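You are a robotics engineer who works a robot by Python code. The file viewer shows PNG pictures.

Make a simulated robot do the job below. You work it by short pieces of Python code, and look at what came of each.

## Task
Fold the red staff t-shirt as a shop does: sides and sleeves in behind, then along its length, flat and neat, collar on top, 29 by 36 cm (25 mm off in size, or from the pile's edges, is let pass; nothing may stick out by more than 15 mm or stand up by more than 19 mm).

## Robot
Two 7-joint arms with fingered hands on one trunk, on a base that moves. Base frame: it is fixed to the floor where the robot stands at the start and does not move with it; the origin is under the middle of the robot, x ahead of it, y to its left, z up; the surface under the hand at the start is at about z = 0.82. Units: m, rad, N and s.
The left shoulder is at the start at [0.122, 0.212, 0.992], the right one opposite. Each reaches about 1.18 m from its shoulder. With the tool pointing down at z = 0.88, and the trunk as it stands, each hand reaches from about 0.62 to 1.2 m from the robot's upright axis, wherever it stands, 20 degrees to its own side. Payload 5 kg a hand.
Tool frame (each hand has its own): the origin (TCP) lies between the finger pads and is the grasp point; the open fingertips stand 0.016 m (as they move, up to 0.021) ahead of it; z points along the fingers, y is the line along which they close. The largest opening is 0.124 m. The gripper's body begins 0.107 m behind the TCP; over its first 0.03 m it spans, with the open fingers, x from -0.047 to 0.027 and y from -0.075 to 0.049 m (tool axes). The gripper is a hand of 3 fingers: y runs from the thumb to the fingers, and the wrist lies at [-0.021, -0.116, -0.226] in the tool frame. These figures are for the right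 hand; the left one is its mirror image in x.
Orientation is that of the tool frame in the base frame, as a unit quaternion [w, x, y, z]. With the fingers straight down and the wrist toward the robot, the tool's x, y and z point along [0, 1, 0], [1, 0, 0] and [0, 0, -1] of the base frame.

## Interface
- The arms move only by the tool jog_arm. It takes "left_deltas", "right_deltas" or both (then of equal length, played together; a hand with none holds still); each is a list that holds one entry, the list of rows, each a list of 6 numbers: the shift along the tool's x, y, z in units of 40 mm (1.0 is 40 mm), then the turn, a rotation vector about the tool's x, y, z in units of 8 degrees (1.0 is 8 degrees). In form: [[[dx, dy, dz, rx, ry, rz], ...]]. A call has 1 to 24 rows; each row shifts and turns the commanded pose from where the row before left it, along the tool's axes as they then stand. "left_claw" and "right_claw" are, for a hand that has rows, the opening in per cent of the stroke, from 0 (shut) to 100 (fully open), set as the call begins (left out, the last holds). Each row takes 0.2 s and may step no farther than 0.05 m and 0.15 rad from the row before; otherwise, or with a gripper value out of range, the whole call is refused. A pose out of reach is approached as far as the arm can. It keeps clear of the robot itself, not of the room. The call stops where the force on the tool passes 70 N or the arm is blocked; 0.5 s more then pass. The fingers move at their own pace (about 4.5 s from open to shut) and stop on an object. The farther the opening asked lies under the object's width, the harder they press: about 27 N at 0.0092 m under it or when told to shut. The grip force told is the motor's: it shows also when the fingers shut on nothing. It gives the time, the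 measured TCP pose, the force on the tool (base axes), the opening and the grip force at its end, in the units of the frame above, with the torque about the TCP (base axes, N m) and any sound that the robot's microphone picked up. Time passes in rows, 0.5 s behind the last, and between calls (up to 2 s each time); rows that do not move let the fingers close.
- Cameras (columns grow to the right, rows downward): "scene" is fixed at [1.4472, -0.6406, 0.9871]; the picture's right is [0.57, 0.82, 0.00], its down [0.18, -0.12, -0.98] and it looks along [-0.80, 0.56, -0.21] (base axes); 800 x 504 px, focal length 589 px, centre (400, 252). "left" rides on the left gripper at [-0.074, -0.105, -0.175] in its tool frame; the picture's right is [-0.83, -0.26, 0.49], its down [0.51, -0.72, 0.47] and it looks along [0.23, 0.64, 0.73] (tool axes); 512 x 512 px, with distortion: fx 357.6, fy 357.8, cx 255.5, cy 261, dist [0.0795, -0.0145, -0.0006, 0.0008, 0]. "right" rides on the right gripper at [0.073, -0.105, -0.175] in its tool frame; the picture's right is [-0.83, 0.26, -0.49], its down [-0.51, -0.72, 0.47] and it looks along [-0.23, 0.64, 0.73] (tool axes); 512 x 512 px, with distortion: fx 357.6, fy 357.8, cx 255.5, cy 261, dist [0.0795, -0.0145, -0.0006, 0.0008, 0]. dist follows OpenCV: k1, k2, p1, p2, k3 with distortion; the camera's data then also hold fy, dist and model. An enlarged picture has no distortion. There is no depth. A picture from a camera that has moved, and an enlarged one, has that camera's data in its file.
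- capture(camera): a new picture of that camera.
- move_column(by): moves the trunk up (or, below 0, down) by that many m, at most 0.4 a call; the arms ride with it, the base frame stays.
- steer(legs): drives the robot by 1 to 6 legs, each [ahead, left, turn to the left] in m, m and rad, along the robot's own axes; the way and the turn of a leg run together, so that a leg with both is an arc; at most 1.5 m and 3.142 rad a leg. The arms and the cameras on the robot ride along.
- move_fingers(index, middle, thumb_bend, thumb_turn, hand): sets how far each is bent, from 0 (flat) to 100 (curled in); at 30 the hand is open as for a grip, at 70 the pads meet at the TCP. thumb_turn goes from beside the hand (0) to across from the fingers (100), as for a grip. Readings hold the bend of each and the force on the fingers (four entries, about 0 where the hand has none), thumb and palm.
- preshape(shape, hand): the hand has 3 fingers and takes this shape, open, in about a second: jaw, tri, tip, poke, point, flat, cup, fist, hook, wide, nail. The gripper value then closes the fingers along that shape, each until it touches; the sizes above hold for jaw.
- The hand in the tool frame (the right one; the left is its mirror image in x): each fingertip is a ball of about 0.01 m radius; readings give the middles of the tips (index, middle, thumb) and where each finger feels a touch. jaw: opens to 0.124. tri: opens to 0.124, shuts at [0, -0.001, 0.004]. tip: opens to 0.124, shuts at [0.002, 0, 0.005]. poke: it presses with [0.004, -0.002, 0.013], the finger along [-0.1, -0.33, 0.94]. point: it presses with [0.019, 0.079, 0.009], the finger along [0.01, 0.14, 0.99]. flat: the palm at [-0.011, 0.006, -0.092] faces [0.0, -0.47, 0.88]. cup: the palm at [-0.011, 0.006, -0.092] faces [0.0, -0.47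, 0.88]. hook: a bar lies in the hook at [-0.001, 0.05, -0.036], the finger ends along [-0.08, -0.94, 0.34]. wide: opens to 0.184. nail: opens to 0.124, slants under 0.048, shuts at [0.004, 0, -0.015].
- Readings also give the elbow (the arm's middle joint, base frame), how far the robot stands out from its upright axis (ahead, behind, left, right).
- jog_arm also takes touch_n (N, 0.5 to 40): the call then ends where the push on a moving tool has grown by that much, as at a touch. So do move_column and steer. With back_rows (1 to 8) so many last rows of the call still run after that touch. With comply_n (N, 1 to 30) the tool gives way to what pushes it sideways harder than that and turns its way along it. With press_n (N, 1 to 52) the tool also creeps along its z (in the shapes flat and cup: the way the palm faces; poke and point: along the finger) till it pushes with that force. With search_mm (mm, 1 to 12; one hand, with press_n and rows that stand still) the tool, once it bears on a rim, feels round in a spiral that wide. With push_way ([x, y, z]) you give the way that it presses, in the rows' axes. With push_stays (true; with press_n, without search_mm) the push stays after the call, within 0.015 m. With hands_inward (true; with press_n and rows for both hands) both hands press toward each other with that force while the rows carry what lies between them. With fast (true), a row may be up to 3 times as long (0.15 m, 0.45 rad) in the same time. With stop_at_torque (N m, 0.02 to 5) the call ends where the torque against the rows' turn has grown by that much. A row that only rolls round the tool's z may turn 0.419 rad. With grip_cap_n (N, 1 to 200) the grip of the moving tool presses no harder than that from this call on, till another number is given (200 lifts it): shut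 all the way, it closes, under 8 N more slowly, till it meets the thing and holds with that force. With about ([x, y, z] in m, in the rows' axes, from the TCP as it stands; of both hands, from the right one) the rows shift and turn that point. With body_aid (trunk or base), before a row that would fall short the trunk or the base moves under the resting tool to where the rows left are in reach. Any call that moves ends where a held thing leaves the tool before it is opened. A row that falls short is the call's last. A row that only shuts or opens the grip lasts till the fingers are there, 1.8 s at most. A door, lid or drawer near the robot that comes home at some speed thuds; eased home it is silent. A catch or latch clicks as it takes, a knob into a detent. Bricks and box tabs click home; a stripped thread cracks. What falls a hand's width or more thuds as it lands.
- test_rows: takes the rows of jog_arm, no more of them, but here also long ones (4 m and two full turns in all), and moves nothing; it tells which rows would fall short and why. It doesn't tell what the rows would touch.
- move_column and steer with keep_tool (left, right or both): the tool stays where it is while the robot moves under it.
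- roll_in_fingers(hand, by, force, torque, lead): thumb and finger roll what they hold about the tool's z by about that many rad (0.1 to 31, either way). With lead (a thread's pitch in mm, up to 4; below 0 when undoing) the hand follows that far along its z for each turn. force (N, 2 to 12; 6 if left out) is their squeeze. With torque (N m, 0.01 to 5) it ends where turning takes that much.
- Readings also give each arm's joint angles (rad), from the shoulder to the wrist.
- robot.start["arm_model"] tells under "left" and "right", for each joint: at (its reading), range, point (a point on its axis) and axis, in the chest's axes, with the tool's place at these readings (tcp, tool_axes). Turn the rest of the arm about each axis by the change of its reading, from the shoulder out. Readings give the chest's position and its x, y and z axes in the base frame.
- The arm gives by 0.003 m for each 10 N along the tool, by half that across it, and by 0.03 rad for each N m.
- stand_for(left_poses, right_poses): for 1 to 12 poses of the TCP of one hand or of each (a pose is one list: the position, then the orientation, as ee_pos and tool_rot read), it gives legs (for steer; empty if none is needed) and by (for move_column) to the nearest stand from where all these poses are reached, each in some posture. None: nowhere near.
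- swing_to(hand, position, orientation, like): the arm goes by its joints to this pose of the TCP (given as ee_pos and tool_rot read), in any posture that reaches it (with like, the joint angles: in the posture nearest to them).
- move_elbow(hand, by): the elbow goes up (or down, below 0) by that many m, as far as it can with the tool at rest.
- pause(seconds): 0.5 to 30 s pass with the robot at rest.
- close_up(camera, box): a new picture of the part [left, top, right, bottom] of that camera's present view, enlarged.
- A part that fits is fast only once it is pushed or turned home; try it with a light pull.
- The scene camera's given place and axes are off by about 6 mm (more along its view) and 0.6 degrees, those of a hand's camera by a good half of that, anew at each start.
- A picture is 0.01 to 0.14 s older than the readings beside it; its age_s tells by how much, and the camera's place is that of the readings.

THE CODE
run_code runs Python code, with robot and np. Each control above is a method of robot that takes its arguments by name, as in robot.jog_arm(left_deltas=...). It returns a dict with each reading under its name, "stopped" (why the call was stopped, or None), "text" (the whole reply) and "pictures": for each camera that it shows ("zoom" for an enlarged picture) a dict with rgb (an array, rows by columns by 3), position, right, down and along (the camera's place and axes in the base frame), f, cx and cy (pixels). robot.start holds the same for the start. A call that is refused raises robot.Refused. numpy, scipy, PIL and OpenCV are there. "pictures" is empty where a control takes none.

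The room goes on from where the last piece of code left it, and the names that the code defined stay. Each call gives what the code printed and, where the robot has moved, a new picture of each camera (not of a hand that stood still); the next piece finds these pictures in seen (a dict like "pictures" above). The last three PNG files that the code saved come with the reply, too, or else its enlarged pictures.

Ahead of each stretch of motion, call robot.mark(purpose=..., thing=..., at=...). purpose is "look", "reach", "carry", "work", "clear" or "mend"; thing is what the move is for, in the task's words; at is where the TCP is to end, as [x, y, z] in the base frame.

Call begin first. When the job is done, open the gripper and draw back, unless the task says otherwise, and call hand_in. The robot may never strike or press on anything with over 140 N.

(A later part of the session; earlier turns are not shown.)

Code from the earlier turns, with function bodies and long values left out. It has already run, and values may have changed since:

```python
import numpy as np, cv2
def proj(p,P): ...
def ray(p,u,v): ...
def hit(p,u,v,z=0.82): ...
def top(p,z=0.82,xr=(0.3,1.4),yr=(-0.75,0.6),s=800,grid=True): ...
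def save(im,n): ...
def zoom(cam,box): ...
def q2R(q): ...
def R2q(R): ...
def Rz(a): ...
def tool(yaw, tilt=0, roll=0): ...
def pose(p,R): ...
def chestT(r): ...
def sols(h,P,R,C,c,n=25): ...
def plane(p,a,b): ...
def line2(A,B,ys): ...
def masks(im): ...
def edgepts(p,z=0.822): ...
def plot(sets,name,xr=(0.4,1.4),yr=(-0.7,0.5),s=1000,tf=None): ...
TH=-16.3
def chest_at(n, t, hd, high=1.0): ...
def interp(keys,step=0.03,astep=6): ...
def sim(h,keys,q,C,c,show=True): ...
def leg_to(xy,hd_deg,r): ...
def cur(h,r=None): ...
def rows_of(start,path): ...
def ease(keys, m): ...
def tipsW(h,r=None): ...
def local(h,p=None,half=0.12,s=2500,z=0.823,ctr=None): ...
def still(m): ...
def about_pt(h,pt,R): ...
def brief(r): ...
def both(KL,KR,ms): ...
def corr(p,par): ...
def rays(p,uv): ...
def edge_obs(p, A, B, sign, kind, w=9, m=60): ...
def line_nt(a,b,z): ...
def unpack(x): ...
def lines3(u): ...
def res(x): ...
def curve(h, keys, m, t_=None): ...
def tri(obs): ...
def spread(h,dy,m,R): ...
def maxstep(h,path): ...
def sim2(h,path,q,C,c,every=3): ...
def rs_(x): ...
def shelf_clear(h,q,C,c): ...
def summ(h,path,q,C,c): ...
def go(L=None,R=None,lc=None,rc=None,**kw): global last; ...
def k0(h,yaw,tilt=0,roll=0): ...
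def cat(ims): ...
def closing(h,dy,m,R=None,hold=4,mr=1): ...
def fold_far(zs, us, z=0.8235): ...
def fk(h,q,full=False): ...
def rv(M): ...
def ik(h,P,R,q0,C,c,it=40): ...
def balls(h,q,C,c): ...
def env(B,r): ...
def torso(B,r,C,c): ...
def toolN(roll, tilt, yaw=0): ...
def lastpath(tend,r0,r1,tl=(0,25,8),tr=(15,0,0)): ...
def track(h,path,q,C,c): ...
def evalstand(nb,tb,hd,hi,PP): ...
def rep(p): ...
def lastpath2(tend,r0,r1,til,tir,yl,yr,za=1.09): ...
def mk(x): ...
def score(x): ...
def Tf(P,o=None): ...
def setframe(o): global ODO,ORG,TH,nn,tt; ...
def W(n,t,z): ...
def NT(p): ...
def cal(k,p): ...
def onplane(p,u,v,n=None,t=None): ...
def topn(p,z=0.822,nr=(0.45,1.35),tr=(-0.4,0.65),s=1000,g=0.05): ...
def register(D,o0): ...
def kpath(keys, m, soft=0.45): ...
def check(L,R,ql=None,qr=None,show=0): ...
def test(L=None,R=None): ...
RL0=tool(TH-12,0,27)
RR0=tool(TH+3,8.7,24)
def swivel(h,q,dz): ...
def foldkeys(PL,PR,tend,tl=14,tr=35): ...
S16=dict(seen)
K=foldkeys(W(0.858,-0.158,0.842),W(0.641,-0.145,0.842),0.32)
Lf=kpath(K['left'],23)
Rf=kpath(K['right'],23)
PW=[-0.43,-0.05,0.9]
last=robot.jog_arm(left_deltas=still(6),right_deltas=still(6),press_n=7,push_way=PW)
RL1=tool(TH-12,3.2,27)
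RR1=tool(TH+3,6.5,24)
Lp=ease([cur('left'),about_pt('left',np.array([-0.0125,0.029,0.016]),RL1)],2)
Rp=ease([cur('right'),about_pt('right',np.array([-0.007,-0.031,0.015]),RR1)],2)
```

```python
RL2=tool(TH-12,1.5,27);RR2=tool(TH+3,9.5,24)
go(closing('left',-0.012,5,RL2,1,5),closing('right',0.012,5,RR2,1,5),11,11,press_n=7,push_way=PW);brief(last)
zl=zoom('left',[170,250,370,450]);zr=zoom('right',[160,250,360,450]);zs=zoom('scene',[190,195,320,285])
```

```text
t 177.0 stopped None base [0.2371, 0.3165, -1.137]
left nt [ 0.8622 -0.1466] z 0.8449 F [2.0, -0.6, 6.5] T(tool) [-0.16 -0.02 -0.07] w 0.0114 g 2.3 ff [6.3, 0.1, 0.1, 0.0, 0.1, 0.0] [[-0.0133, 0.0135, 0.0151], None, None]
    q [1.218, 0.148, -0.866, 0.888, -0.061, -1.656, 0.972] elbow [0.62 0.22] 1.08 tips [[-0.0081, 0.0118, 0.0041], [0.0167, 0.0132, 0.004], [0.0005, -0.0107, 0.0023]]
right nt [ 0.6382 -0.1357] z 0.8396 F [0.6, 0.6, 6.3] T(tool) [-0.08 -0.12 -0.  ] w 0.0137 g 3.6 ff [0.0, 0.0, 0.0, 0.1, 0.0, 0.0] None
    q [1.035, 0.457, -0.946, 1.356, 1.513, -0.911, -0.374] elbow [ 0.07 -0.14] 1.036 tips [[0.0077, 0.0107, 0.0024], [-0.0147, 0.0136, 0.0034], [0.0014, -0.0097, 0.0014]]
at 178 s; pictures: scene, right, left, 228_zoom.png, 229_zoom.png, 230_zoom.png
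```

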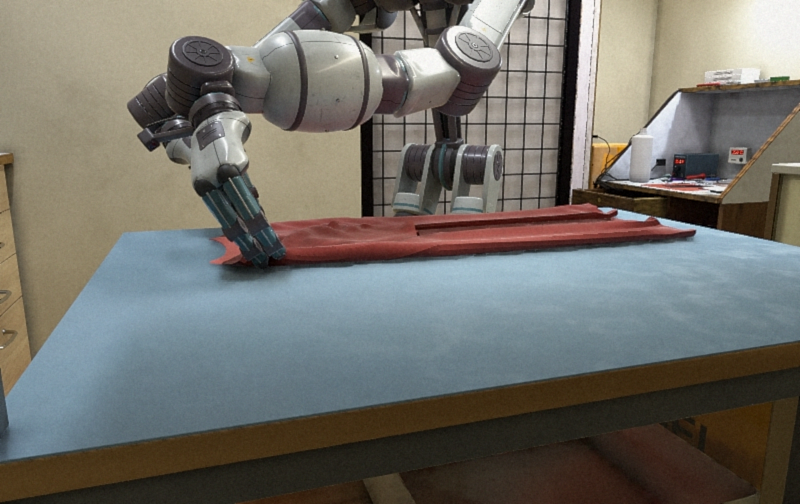

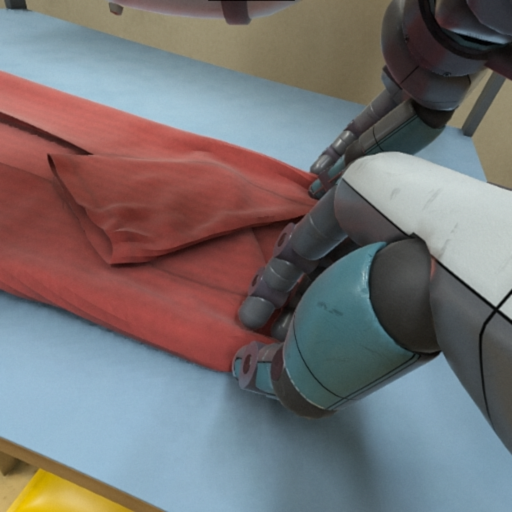

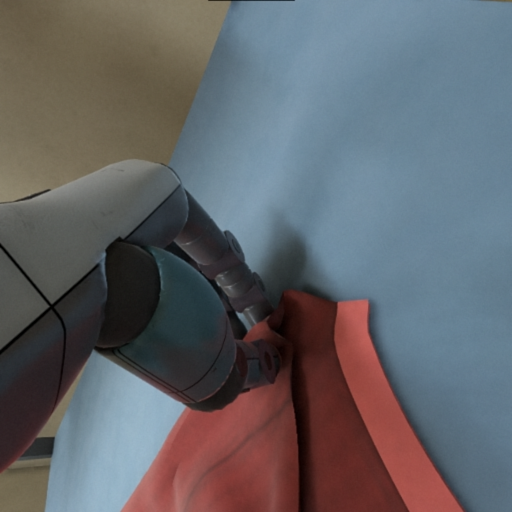

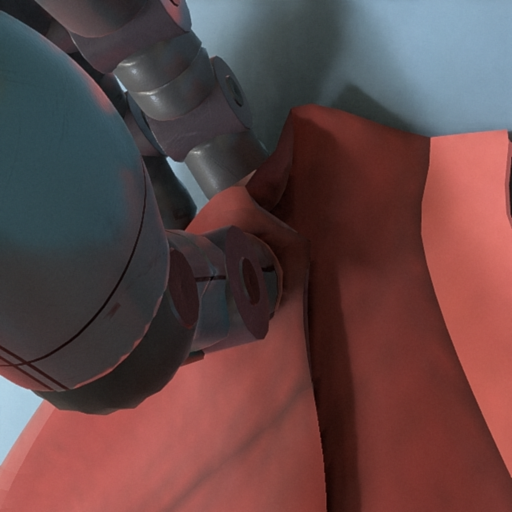

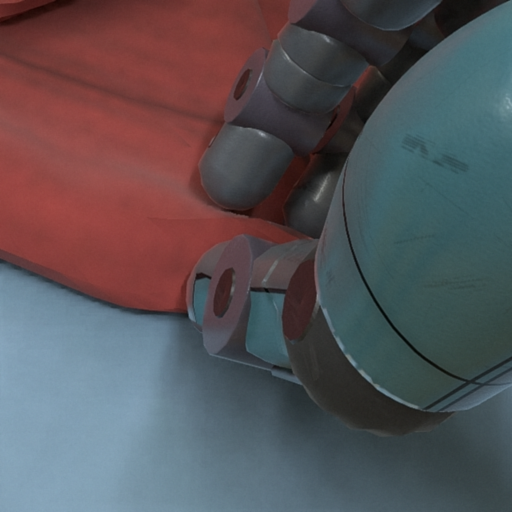

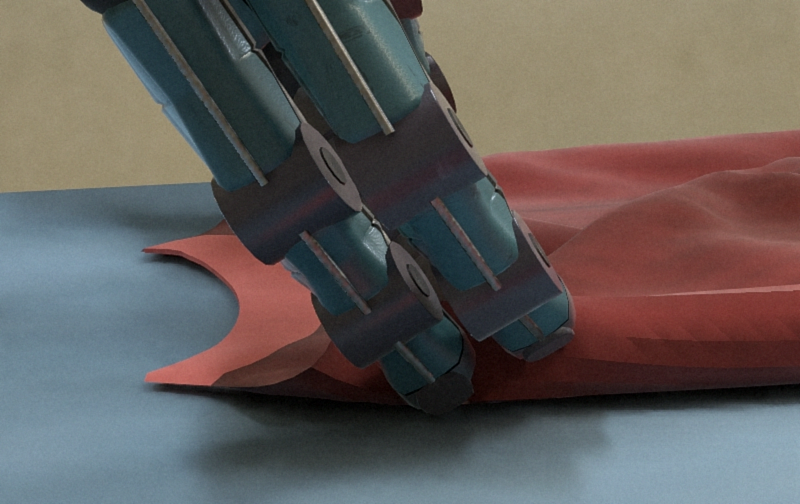

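```python
last=robot.jog_arm(left_deltas=still(4),right_deltas=still(4),left_claw=0,right_claw=0,press_n=6,push_way=PW,grip_cap_n=16);brief(last)
GL,GR=cur('left'),cur('right');nl,tl=NT(GL[0]);nr_,tr_=NT(GR[0])
robot.mark(purpose='work',thing='fold the red staff t-shirt along its length',at=list(W(0.64,0.31,0.868)))
go(kpath([(0,*GL),(1,W(nl+0.002,tl,0.888),tool(TH-14,2,15))],6),kpath([(0,*GR),(1,W(nr_,tr_,0.884),tool(TH+3,13,12))],6));brief(last)
zl=zoom('left',[170,250,430,510]);zr=zoom('right',[130,250,360,480]);zs=zoom('scene',[160,165,360,290])
```

```text
t 179.5 stopped None base [0.2371, 0.3165, -1.137]
left nt [ 0.8623 -0.1468] z 0.845 F [1.9, 0.0, 5.7] T(tool) [-0.1   0.   -0.05] w 0.0068 g 16.3 ff [5.3, 0.0, 0.1, 0.1, 0.0, 0.0] [[-0.0124, 0.0121, 0.016], None, None]
    q [1.22, 0.148, -0.866, 0.887, -0.061, -1.658, 0.972] elbow [0.62 0.22] 1.0811 tips [[-0.0084, 0.0112, 0.0035], [0.0146, 0.0096, 0.0037], [-0.0007, -0.0094, 0.0018]]
right nt [ 0.6388 -0.1355] z 0.8402 F [1.7, -0.2, 6.5] T(tool) [-0.11 -0.1  -0.04] w 0.0087 g 15.4 ff [0.0, 0.1, 0.0, 0.0, 0.1, 0.0] None
    q [1.035, 0.457, -0.944, 1.358, 1.511, -0.911, -0.372] elbow [ 0.07 -0.14] 1.036 tips [[0.0077, 0.0096, 0.0038], [-0.0153, 0.0124, 0.0024], [0.0008, -0.0088, 0.0017]]
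t 181.3 stopped None base [0.2371, 0.3165, -1.137]
left nt [ 0.8642 -0.1468] z 0.8848 F [0.1, 0.4, -0.6] T(tool) [-0.02 -0.    0.01] w 0.003 g 7.4 ff [0.0, 0.1, 0.0, 0.1, 0.1, 0.1] None
    q [1.147, 0.26, -0.764, 1.169, 0.002, -1.635, 0.995] elbow [0.64 0.28] 1.059 tips [[-0.0095, 0.0096, 0.0048], [0.0148, 0.0105, 0.0041], [0.0001, -0.0096, 0.0025]]
right nt [ 0.6383 -0.1364] z 0.881 F [0.0, 1.0, -0.4] T(tool) [-0.1  -0.08  0.08] w 0.0015 g 7.6 ff [0.0, 0.0, 0.0, 0.0, 0.1, 0.0] None
    q [1.047, 0.527, -0.974, 1.566, 1.251, -0.833, -0.192] elbow [ 0.04 -0.16] 1.0481 tips [[0.0081, 0.0095, 0.0054], [-0.0161, 0.0095, 0.005], [0.0013, -0.0102, 0.0031]]
at 182 s; pictures: scene, right, left, 234_zoom.png, 235_zoom.png, 236_zoom.png
```

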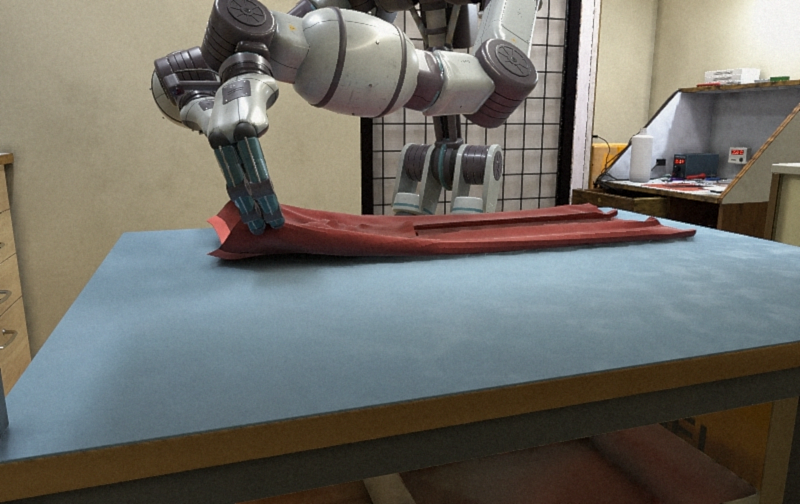

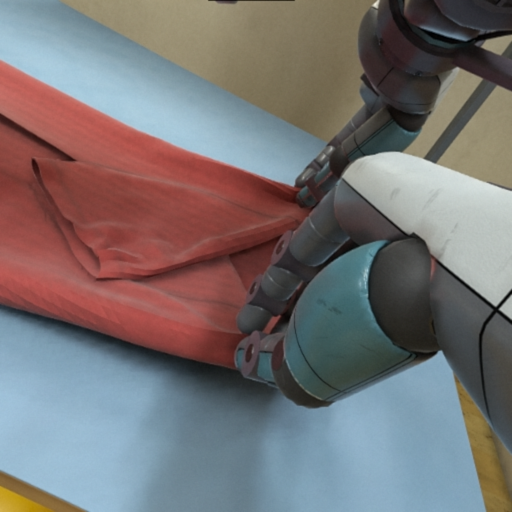

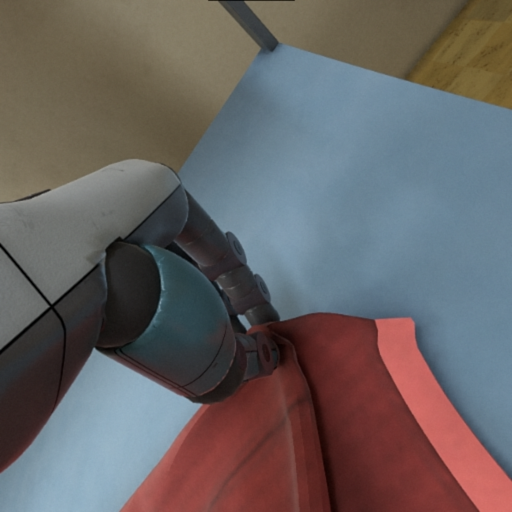

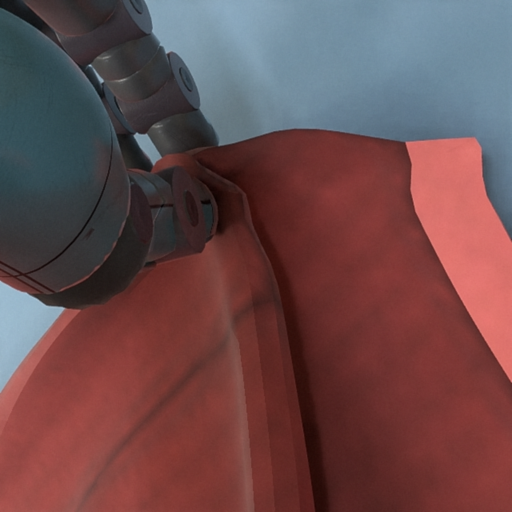

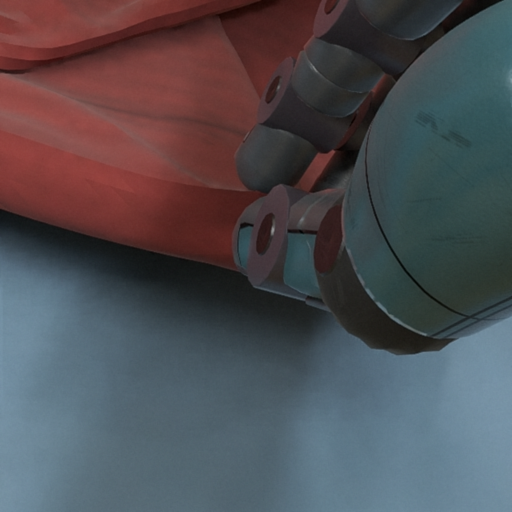

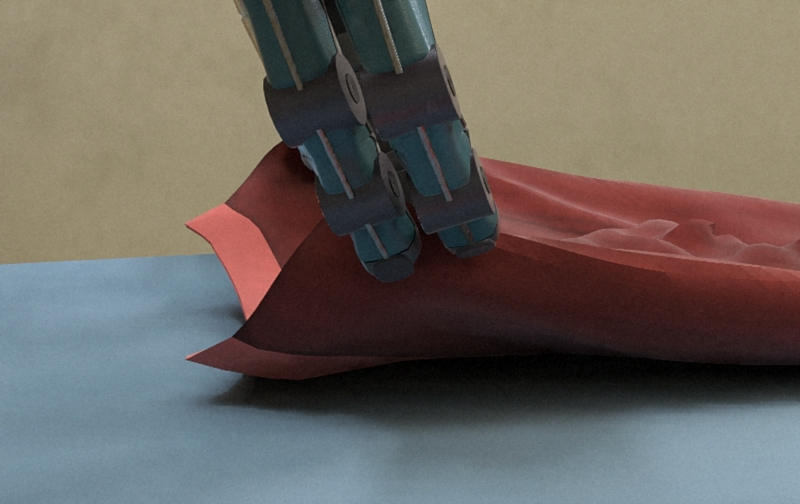

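```python
last=robot.pause(seconds=0.5);brief(last)
for h in ['left','right']: print(last[h+'_bend'])
zl=zoom('left',[215,290,305,380]);zr=zoom('right',[205,290,305,390])
```

```text
t 182.1 stopped None base [0.2371, 0.3165, -1.137]
left nt [ 0.8639 -0.1468] z 0.8847 F [0.0, 0.5, -0.5] T(tool) [-0.02 -0.01  0.  ] w 0.003 g 7.0 ff [0.1, 0.2, 0.0, 0.0, 0.0, 0.0] None
    q [1.147, 0.258, -0.764, 1.168, 0.002, -1.635, 0.995] elbow [0.64 0.28] 1.059 tips [[-0.0095, 0.0096, 0.0048], [0.0151, 0.0092, 0.0034], [0.0001, -0.0096, 0.0025]]
right nt [ 0.6382 -0.1362] z 0.8809 F [0.0, 0.8, -0.2] T(tool) [-0.09 -0.06  0.06] w 0.0015 g 7.4 ff [0.1, 0.1, 0.1, 0.0, 0.1, 0.1] None
    q [1.047, 0.527, -0.974, 1.564, 1.251, -0.833, -0.192] elbow [ 0.04 -0.16] 1.048 tips [[0.0081, 0.0095, 0.0054], [-0.0161, 0.0095, 0.005], [0.0013, -0.0102, 0.0031]]
[70.0, 70.0, 69.0, 100.0]
[70.0, 70.0, 69.0, 100.0]
at 182 s; pictures: scene, 239_zoom.png, 240_zoom.png
```

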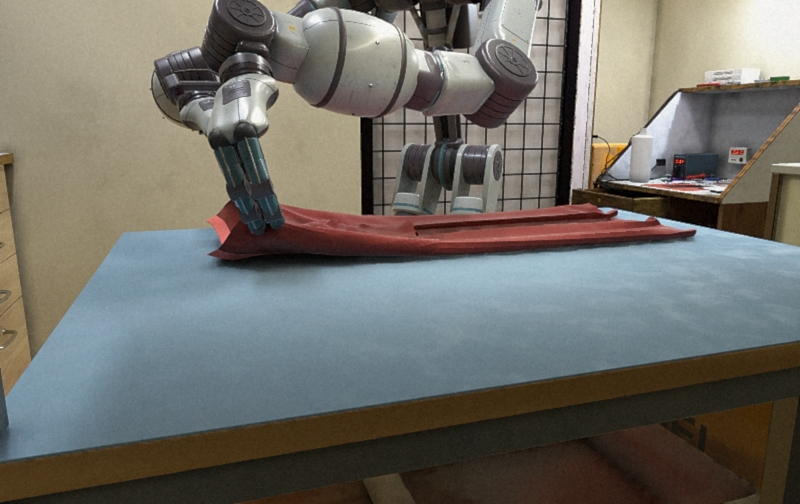

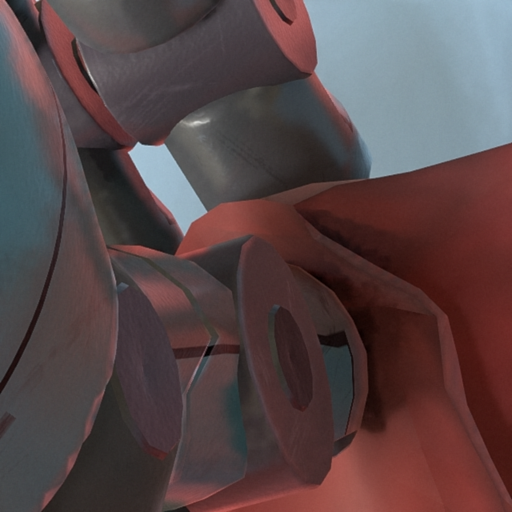

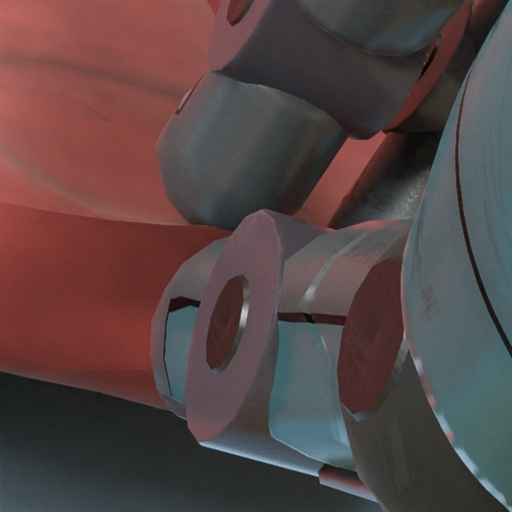

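```python
go(kpath([(0,*cur('left')),(1,W(0.879,-0.148,0.905),toolN(6,2,-15))],5),kpath([(0,*cur('right')),(1,W(0.629,-0.137,0.901),toolN(4,19,3))],5),0,0,grip_cap_n=18);brief(last)
zl=zoom('left',[200,280,330,410]);zr=zoom('right',[180,280,310,410]);zs=zoom('scene',[160,155,400,290])
```

```text
t 183.5 stopped None base [0.2371, 0.3165, -1.137]
left nt [ 0.8793 -0.148 ] z 0.9044 F [-0.6, 0.8, -0.6] T(tool) [-0.08 -0.02  0.  ] w 0.0027 g 8.4 ff [0.0, 0.0, 0.0, 0.0, 0.1, 0.1] None
    q [1.117, 0.309, -0.674, 1.25, 0.082, -1.555, 0.993] elbow [0.65 0.3 ] 1.0531 tips [[-0.0077, 0.0108, 0.0045], [0.0151, 0.0092, 0.0034], [0.0001, -0.0096, 0.0025]]
right nt [ 0.6285 -0.1369] z 0.9006 F [-0.1, 0.7, -0.5] T(tool) [-0.14 -0.06  0.07] w 0.0 g 8.2 ff [0.0, 0.1, 0.0, 0.1, 0.0, 0.1] None
    q [0.988, 0.586, -0.958, 1.716, 1.021, -0.721, -0.061] elbow [ 0.01 -0.15] 1.04 tips [[0.0086, 0.009, 0.0048], [-0.0153, 0.0102, 0.0043], [0.0013, -0.0102, 0.0031]]
at 184 s; pictures: scene, right, left, 243_zoom.png, 244_zoom.png, 245_zoom.png
```

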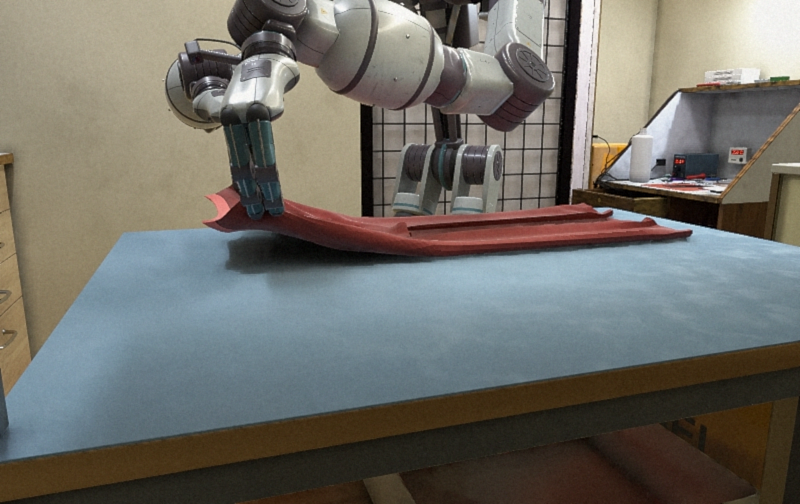

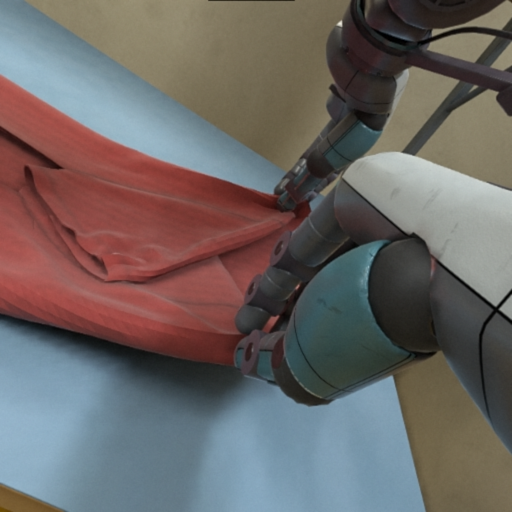

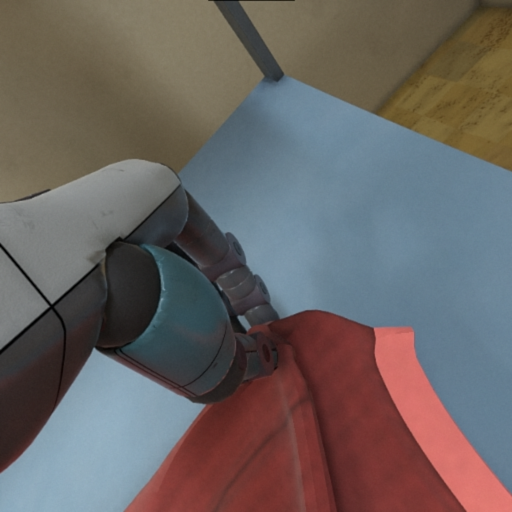

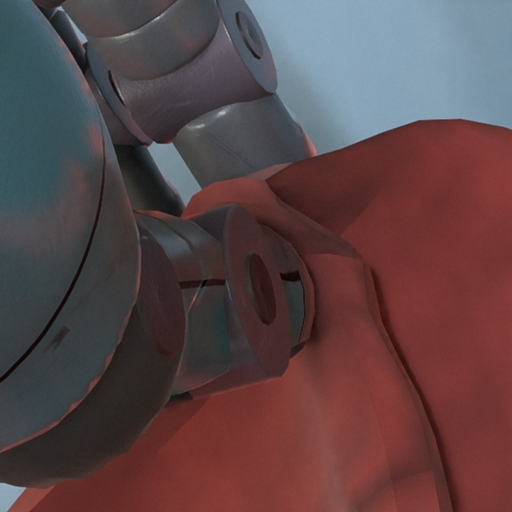

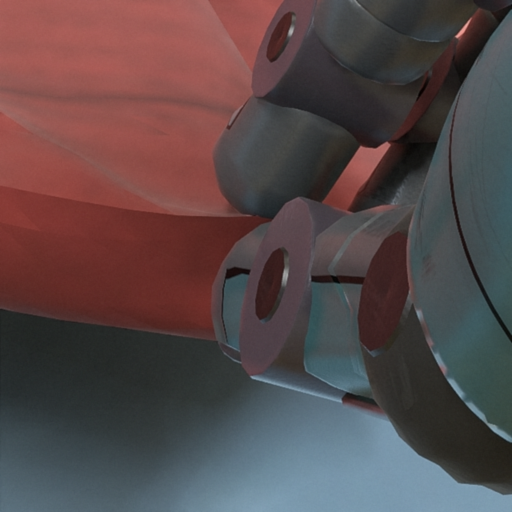

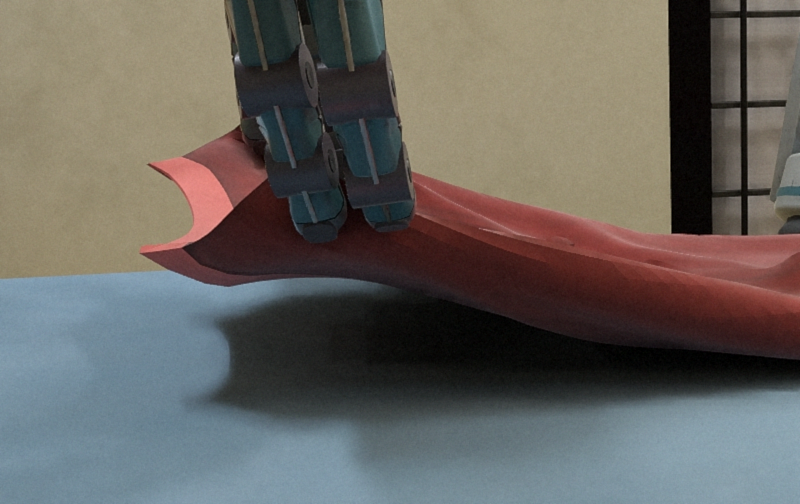

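```python
KLk=[(0,*cur('left')),(0.45,W(0.882,-0.154,0.985),toolN(-20,8,-19)),(1,W(0.884,-0.158,1.07),toolN(-42,14,-20))]
KRk=[(0,*cur('right')),(0.45,W(0.632,-0.144,0.982),toolN(-20,29,3)),(1,W(0.634,-0.149,1.067),toolN(-42,35,3))]
L=kpath(KLk,13);R=kpath(KRk,13)
check(L,R);assert test(L,R)
go(L,R);brief(last)
zs=zoom('scene',[120,20,520,290]);zs2=zoom('scene',[400,170,680,300])
```

```text
left {'mg': 0.475, 'sh': 0.028, 'tb': 0.088, 'to': 0.347, 'el': 1.301} [ 0.83  0.43 -0.42  1.73 -0.13 -1.01  1.42]
right {'mg': 0.472, 'sh': 0.283, 'tb': 0.161, 'to': 0.326, 'el': 1.743} [ 1.01  0.63 -0.93  2.04  0.37 -0.72 -0.14]
arms 0.078 (np.int64(12), np.int64(2), np.int64(5))
every row is in reach
t 186.7 stopped None base [0.2371, 0.3165, -1.137]
left nt [ 0.8838 -0.1586] z 1.0706 F [-1.0, 0.3, -0.6] T(tool) [-0.13  0.05 -0.04] w 0.0 g 8.2 ff [0.1, 0.1, 0.0, 0.0, 0.2, 0.1] None
    q [0.836, 0.429, -0.426, 1.73, -0.124, -1.009, 1.428] elbow [0.63 0.42] 0.984 tips [[-0.0085, 0.0087, 0.005], [0.0163, 0.0068, 0.0036], [0.0001, -0.0096, 0.0025]]
right nt [ 0.6339 -0.1497] z 1.0674 F [-1.1, 2.4, -1.6] T(tool) [-0.12 -0.39  0.24] w 0.0 g 8.5 ff [0.1, 0.0, 0.0, 0.1, 0.1, 0.1] None
    q [1.0, 0.627, -0.918, 2.04, 0.372, -0.721, -0.152] elbow [-0.01 -0.16] 1.052 tips [[0.0095, 0.0106, 0.0047], [-0.0153, 0.0102, 0.0043], [0.0013, -0.0102, 0.0031]]
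at 188 s; pictures: scene, right, left, 249_zoom.png, 250_zoom.png
```

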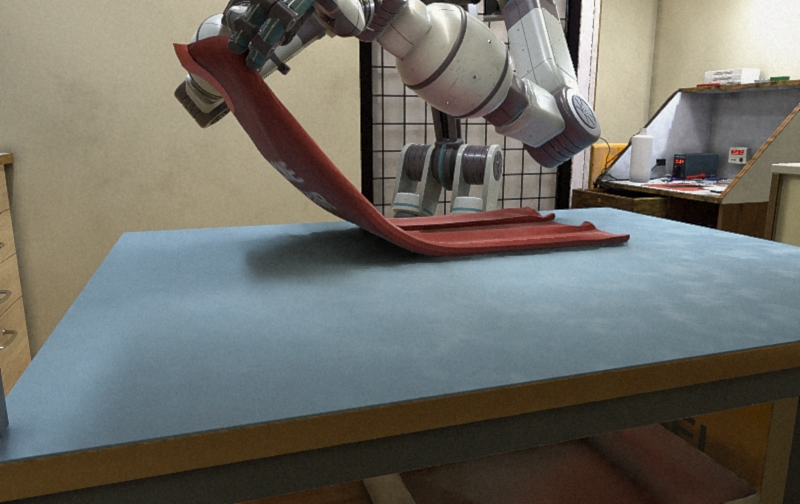

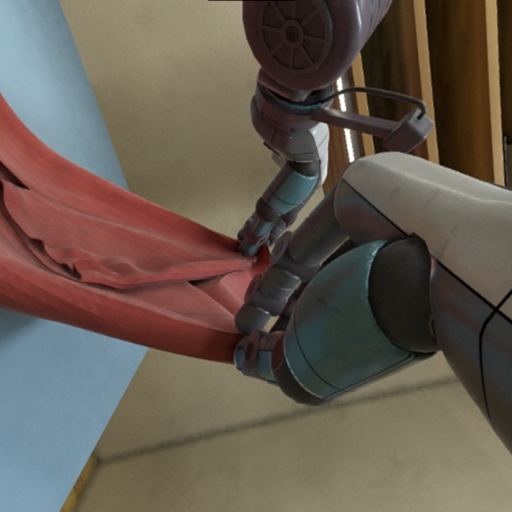

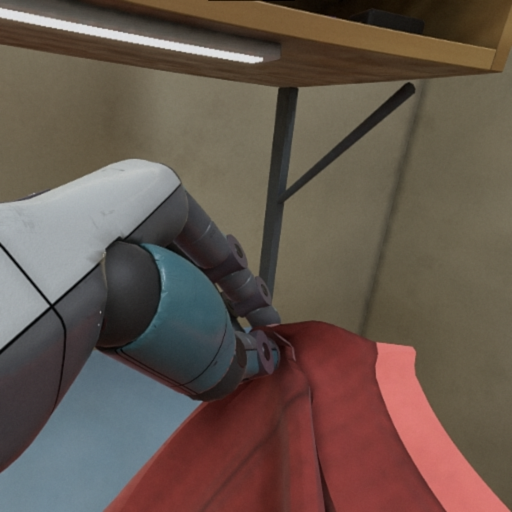

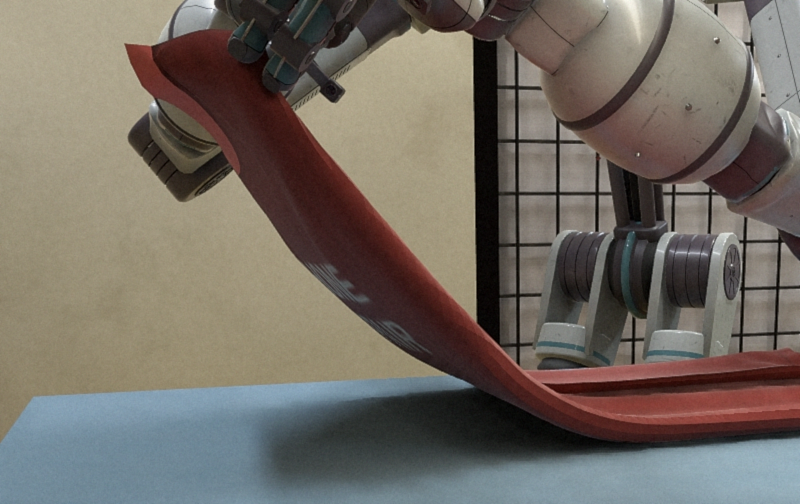

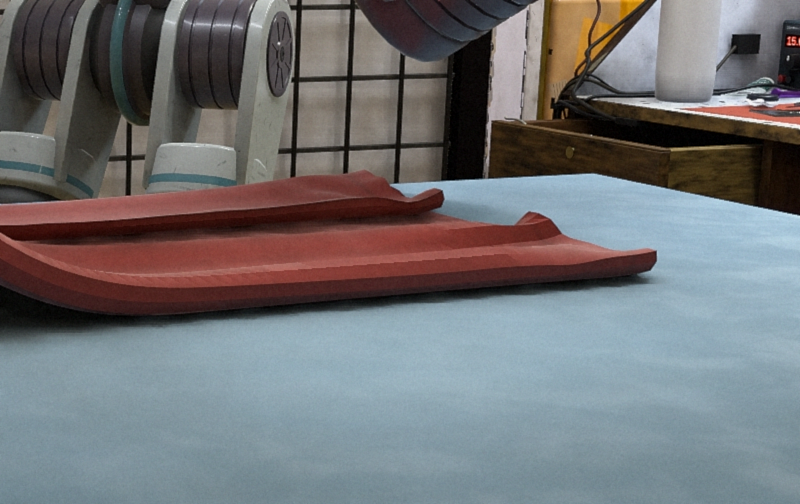

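```python
import inspect
brief(last)
```

```text
t 186.7 stopped None base [0.2371, 0.3165, -1.137]
left nt [ 0.8838 -0.1586] z 1.0706 F [-1.0, 0.3, -0.6] T(tool) [-0.13  0.05 -0.04] w 0.0 g 8.2 ff [0.1, 0.1, 0.0, 0.0, 0.2, 0.1] None
    q [0.836, 0.429, -0.426, 1.73, -0.124, -1.009, 1.428] elbow [0.63 0.42] 0.984 tips [[-0.0085, 0.0087, 0.005], [0.0163, 0.0068, 0.0036], [0.0001, -0.0096, 0.0025]]
right nt [ 0.6339 -0.1497] z 1.0674 F [-1.1, 2.4, -1.6] T(tool) [-0.12 -0.39  0.24] w 0.0 g 8.5 ff [0.1, 0.0, 0.0, 0.1, 0.1, 0.1] None
    q [1.0, 0.627, -0.918, 2.04, 0.372, -0.721, -0.152] elbow [-0.01 -0.16] 1.052 tips [[0.0095, 0.0106, 0.0047], [-0.0153, 0.0102, 0.0043], [0.0013, -0.0102, 0.0031]]
at 188 s; pictures: none, as the robot has not moved
```

```python
ps=robot.capture(camera='scene')['pictures']['scene']
pl=robot.capture(camera='left')['pictures']['left']
pr=robot.capture(camera='right')['pictures']['right']
zs2=zoom('scene',[400,170,680,300])
from PIL import Image
Image.fromarray(ps['rgb']).save('a.png')
Image.fromarray(zs2['rgb']).save('b.png')
Image.fromarray(np.hstack([pl['rgb'],pr['rgb']])).save('c.png')
print(zs2['rgb'].shape)
```

```text
(504, 800, 3)
at 188 s; pictures: a.png, b.png, c.png
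```

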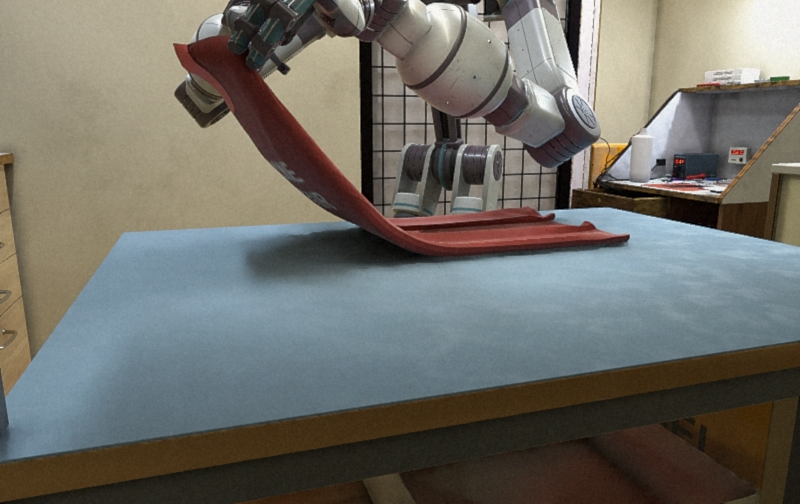

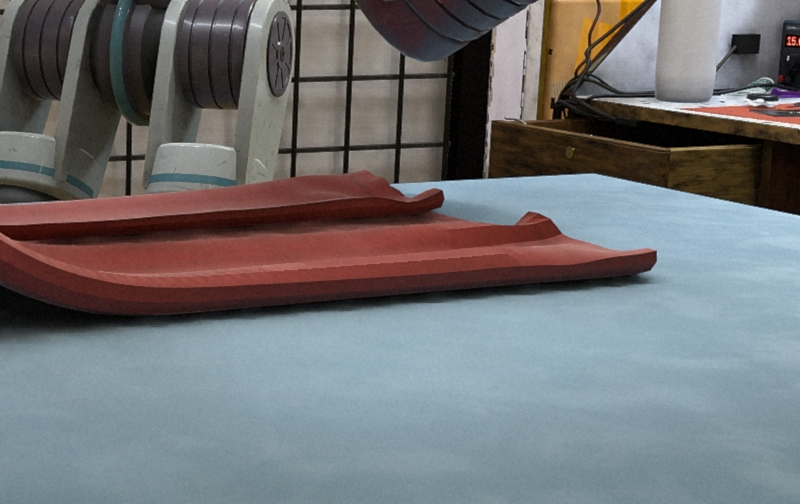

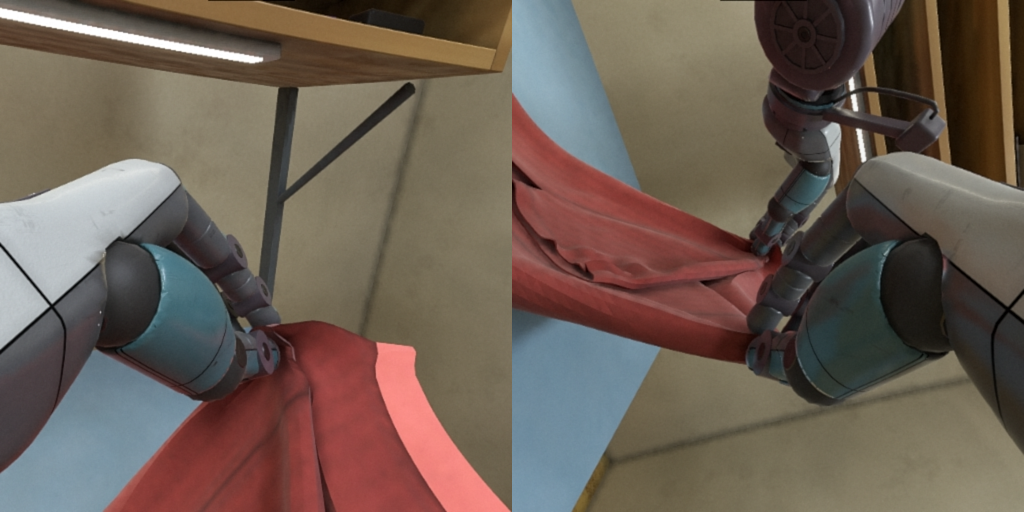

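```python
z=cal('scene',zs2)
print('cam',NT(z['position']),z['position'][2])
for (u,v) in [(655,270),(657,252),(650,272),(560,280),(400,297),(250,310),(130,314)]:
    print((u,v),'n.9',onplane(z,u,v,n=0.9), 'hit',NT(hit(z,u,v,0.822)).round(3),NT(hit(z,u,v,0.83)).round(3))
for (u,v) in [(443,205),(443,192),(530,212),(560,235),(365,172),(440,212)]:
    print((u,v),[NT(hit(z,u,v,zz)).round(3) for zz in (0.824,0.83,0.84,0.85)])
save(topn(cal('scene',ps),z=0.826,nr=(0.5,1.05),tr=(-0.1,0.55),s=1400),'a.png')
```

```text
cam [ 1.56781583 -0.21813406] 0.9873529773908242
(655, 270) n.9 [0.9    0.3565 0.825 ] hit [0.888 0.367] [0.92  0.339]
(657, 252) n.9 [0.9    0.3568 0.8341] hit [0.847 0.402] [0.882 0.372]
(650, 272) n.9 [0.9    0.3536 0.8242] hit [0.891 0.361] [0.924 0.333]
(560, 280) n.9 [0.9    0.3005 0.8237] hit [0.893 0.306] [0.926 0.28 ]
(400, 297) n.9 [0.9    0.2113 0.8214] hit [0.902 0.21 ] [0.934 0.189]
(250, 310) n.9 [0.9    0.1329 0.8209] hit [0.905 0.131] [0.937 0.114]
(130, 314) n.9 [0.9    0.0737 0.8233] hit [0.895 0.076] [0.927 0.062]
(443, 205) [array([0.683, 0.378]), array([0.716, 0.356]), array([0.77 , 0.319]), array([0.824, 0.283])]
(443, 192) [array([0.637, 0.408]), array([0.671, 0.385]), array([0.728, 0.347]), array([0.785, 0.309])]
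(530, 212) [array([0.724, 0.412]), array([0.755, 0.389]), array([0.806, 0.35 ]), array([0.858, 0.312])]
(560, 235) [array([0.796, 0.379]), array([0.825, 0.357]), array([0.872, 0.32 ]), array([0.919, 0.284])]
(365, 172) [array([0.538, 0.41 ]), array([0.576, 0.387]), array([0.639, 0.349]), array([0.702, 0.31 ])]
(440, 212) [array([0.706, 0.361]), array([0.738, 0.339]), array([0.79 , 0.304]), array([0.843, 0.269])]
at 188 s; pictures: a.png
```

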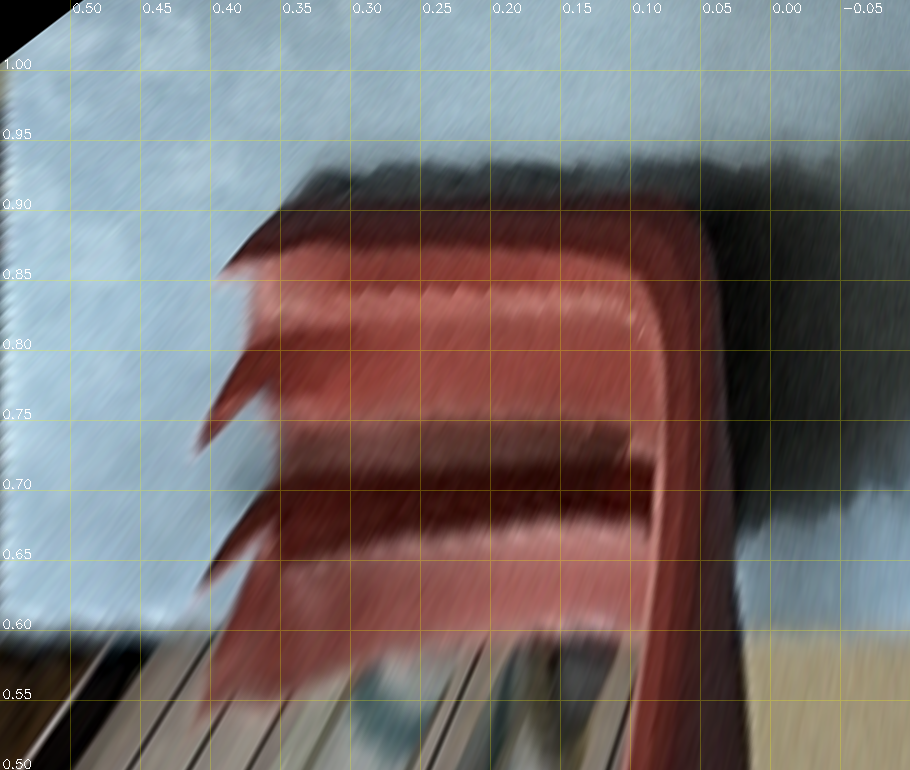

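```python
print(onplane(cal('scene',ps),695,234,n=0.9),onplane(cal('scene',ps),629,238,n=0.9))
tend=0.29;ta=0.31-0.29
def half2(tend,ta,zend=0.872):
    PL,RL=cur('left');PR,RR=cur('right');K={}
    for h,P,Rp,ti,yw,ne in [('left',PL,RL,(14,0),(-20,-15),0.886),('right',PR,RR,(35,3),(3,3),0.636)]:
        n,t=NT(P);f=0.35 if h=='left' else 0.7
        K[h]=[(0,P,Rp),(0.24,W(n,ta-0.06,1.088),toolN(-51,ti[0],yw[0])),(0.48,W(n,ta+0.06,1.065),toolN(-55,ti[0],yw[0])),(0.74,W(ne,ta+0.18,0.962),toolN(-55,f*ti[0],yw[1])),(1,W(ne,tend,zend),toolN(-55,ti[1],yw[1]))]
    return K
K=half2(tend,ta)
L=kpath(K['left'],22);R=kpath(K['right'],22)
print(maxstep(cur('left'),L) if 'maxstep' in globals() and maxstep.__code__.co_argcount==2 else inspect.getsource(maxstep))
check(L,R,show=3);test(L,R)
for (a,_),(b,_) in list(zip(L,R))[::2]: print(NT(a).round(3),a[2].round(3),NT(b).round(3),b[2].round(3),np.linalg.norm(a-b).round(3))
```

```text
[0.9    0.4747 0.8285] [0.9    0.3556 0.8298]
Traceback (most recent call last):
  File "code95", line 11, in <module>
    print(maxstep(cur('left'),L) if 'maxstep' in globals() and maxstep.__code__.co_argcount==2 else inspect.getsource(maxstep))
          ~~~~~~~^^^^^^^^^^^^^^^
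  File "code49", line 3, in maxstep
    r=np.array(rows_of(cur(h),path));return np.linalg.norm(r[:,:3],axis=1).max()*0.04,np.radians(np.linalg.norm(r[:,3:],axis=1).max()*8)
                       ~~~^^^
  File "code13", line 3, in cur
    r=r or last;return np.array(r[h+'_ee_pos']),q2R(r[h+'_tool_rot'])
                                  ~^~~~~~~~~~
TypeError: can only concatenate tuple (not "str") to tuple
at 188 s; pictures: none, as the robot has not moved
```

```python
print(maxstep('left',L),maxstep('right',R))
check(L,R,show=3);test(L,R)
for (a,_),(b,_) in list(zip(L,R))[::2]: print(NT(a).round(3),a[2].round(3),NT(b).round(3),b[2].round(3),np.linalg.norm(a-b).round(3))
```

```text
(np.float64(0.03582654512050161), np.float64(0.03874193185979721)) (np.float64(0.035826186205683175), np.float64(0.06926204930877515))
left {'mg': 0.401, 'sh': 0.023, 'tb': 0.065, 'to': 0.327, 'el': 1.764} [-0.32  0.92  0.2   1.9   0.21 -0.14  1.7 ]
    [ 0.81  0.45 -0.41  1.76 -0.12 -1.    1.44] [0.63 0.43] 0.98
    [ 0.7   0.52 -0.33  1.88 -0.09 -0.96  1.48] [0.63 0.49] 0.97
    [ 0.54  0.61 -0.22  2.   -0.07 -0.87  1.55] [0.61 0.57] 0.97
    [ 0.32  0.69 -0.07  2.09 -0.05 -0.75  1.62] [0.58 0.65] 0.97
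    [ 0.08  0.79  0.07  2.1   0.07 -0.6   1.68] [0.56 0.74] 1.01
    [-0.13  0.87  0.16  2.03  0.17 -0.41  1.7 ] [0.54 0.8 ] 1.04
    [-0.25  0.89  0.2   1.96  0.2  -0.25  1.7 ] [0.53 0.83] 1.07
    [-0.32  0.92  0.2   1.9   0.21 -0.14  1.7 ] [0.53 0.85] 1.08
right {'mg': 0.23, 'sh': 0.279, 'tb': 0.074, 'to': 0.091, 'el': 1.752} [ 0.51 -0.17 -1.41  1.75 -0.83 -1.6  -0.03]
    [ 1.    0.61 -0.92  2.07  0.34 -0.75 -0.15] [-0.   -0.16] 1.05
    [ 0.97  0.55 -0.94  2.15  0.21 -0.87 -0.15] [ 0.02 -0.15] 1.03
    [ 0.93  0.46 -1.01  2.23  0.04 -1.   -0.16] [ 0.05 -0.12] 1.0
    [ 0.86  0.35 -1.11  2.27 -0.16 -1.11 -0.17] [ 0.08 -0.07] 0.97
    [ 0.76  0.2  -1.24  2.22 -0.4  -1.25 -0.16] [0.11 0.01] 0.92
    [ 0.64  0.07 -1.34  2.08 -0.62 -1.35 -0.1 ] [0.12 0.09] 0.9
    [ 0.56 -0.07 -1.39  1.9  -0.76 -1.5  -0.07] [0.15 0.16] 0.89
    [ 0.51 -0.17 -1.41  1.75 -0.83 -1.6  -0.03] [0.16 0.21] 0.89
arms 0.073 (np.int64(21), np.int64(0), np.int64(3))
every row is in reach
[ 0.884 -0.145] 1.075 [ 0.634 -0.138] 1.072 0.25
[ 0.884 -0.11 ] 1.082 [ 0.634 -0.106] 1.081 0.25
[ 0.884 -0.068] 1.087 [ 0.634 -0.066] 1.087 0.25
[ 0.884 -0.019] 1.087 [ 0.634 -0.019] 1.087 0.25
[0.884 0.035] 1.078 [0.634 0.035] 1.078 0.25
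[0.884 0.09 ] 1.061 [0.634 0.09 ] 1.061 0.25
[0.885 0.143] 1.02 [0.635 0.143] 1.02 0.25
[0.886 0.191] 0.971 [0.636 0.191] 0.971 0.25
[0.886 0.229] 0.934 [0.636 0.229] 0.934 0.25
[0.886 0.259] 0.904 [0.636 0.259] 0.904 0.25
[0.886 0.282] 0.881 [0.636 0.282] 0.881 0.25
at 188 s; pictures: scene
```

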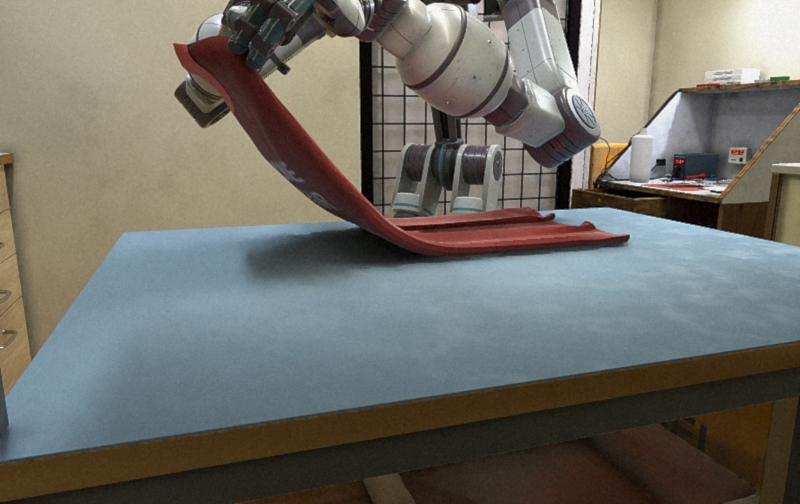

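```python
K=half2(0.29,0.02)
for h in K: K[h][1]=(K[h][1][0],K[h][1][1]-np.array([0,0,0.005]),K[h][1][2])
L=kpath(K['left'],20);R=kpath(K['right'],20)
check(L,R)
robot.mark(purpose='work',thing='red staff t-shirt: fold along its length, shoulders over to the hem',at=[float(x) for x in (L[-1][0]+R[-1][0])/2])
go(L,R);brief(last)
```

```text
left {'mg': 0.4, 'sh': 0.025, 'tb': 0.065, 'to': 0.327, 'el': 1.766} [-0.32  0.92  0.2   1.9   0.21 -0.14  1.7 ]
right {'mg': 0.229, 'sh': 0.28, 'tb': 0.074, 'to': 0.09, 'el': 1.752} [ 0.51 -0.17 -1.41  1.75 -0.83 -1.6  -0.03]
arms 0.073 (np.int64(19), np.int64(0), np.int64(3))
t 192.3 stopped None base [0.2371, 0.3165, -1.137]
left nt [0.8864 0.29  ] z 0.8715 F [-1.1, -0.1, 0.1] T(tool) [-0.14  0.05 -0.05] w 0.0 g 8.0 ff [0.1, 0.0, 0.1, 0.0, 0.0, 0.0] None
    q [-0.316, 0.915, 0.202, 1.897, 0.215, -0.147, 1.698] elbow [0.53 0.85] 1.0821 tips [[-0.0085, 0.0087, 0.005], [0.0159, 0.0061, 0.0036], [0.001, -0.0096, 0.0029]]
right nt [0.6367 0.2906] z 0.8704 F [-0.8, 2.7, -0.9] T(tool) [-0.13 -0.39  0.22] w 0.0 g 8.4 ff [0.0, 0.0, 0.1, 0.0, 0.0, 0.0] None
    q [0.616, -0.159, -1.491, 1.747, -0.747, -1.676, 0.061] elbow [0.19 0.17] 0.9011 tips [[0.0082, 0.0089, 0.0058], [-0.0165, 0.0077, 0.0048], [0.001, -0.01, 0.004]]
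at 193 s; pictures: scene, right, left
```

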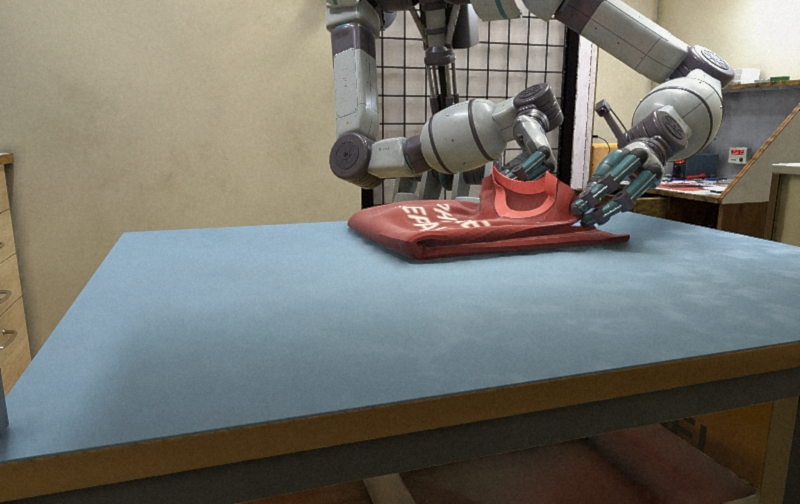

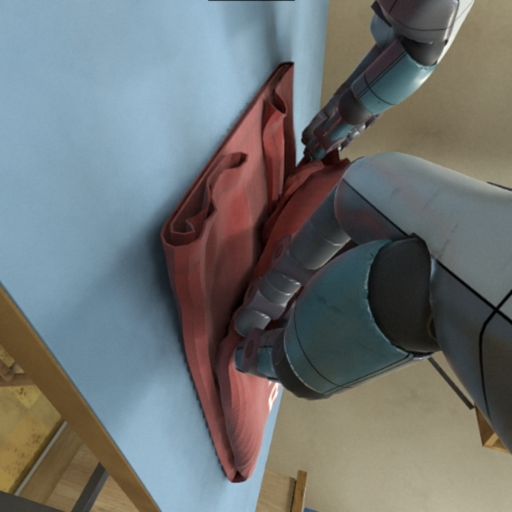

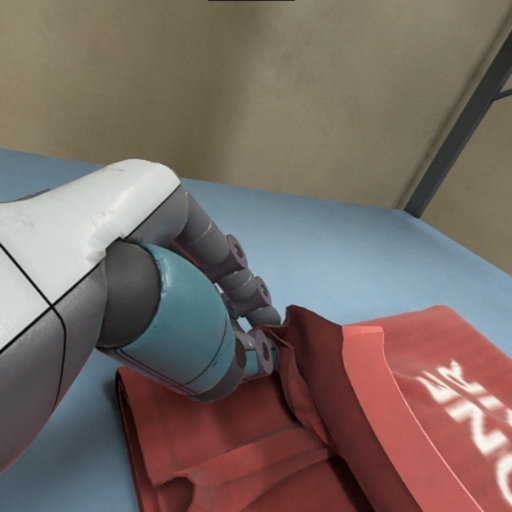

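```python
S1=dict(seen)
zs=zoom('scene',[335,140,655,300]);zr=zoom('right',[130,40,400,310]);zl=zoom('left',[100,250,512,512])
Image.fromarray(zs['rgb']).save('a.png');Image.fromarray(zr['rgb']).save('b.png');Image.fromarray(zl['rgb']).save('c.png')
r=cal('right',S1['right']);l=cal('left',S1['left']);s=cal('scene',S1['scene'])
for nm,p,u,v,zz in [('near hem corner',r,163,234,0.826),('far hem corner',r,284,63,0.824),('near fold corner',r,234,481,0.83),('L far hem',l,118,370,0.834),('L hem',l,138,510,0.824),('L fold far',l,440,307,0.85),('S far hem',s,629,240,0.826),('S fold far',s,412,258,0.826),('S fold near',s,349,222,0.845)]:
    print(nm,NT(hit(p,u,v,zz)).round(3))
```

```text
near hem corner [0.637 0.361]
far hem corner [0.921 0.358]
near fold corner [0.629 0.024]
L far hem [0.901 0.36 ]
L hem [0.833 0.363]
L fold far [0.903 0.042]
S far hem [0.896 0.359]
S fold far [0.904 0.027]
S fold near [ 0.727 -0.007]
at 193 s; pictures: a.png, b.png, c.png
```

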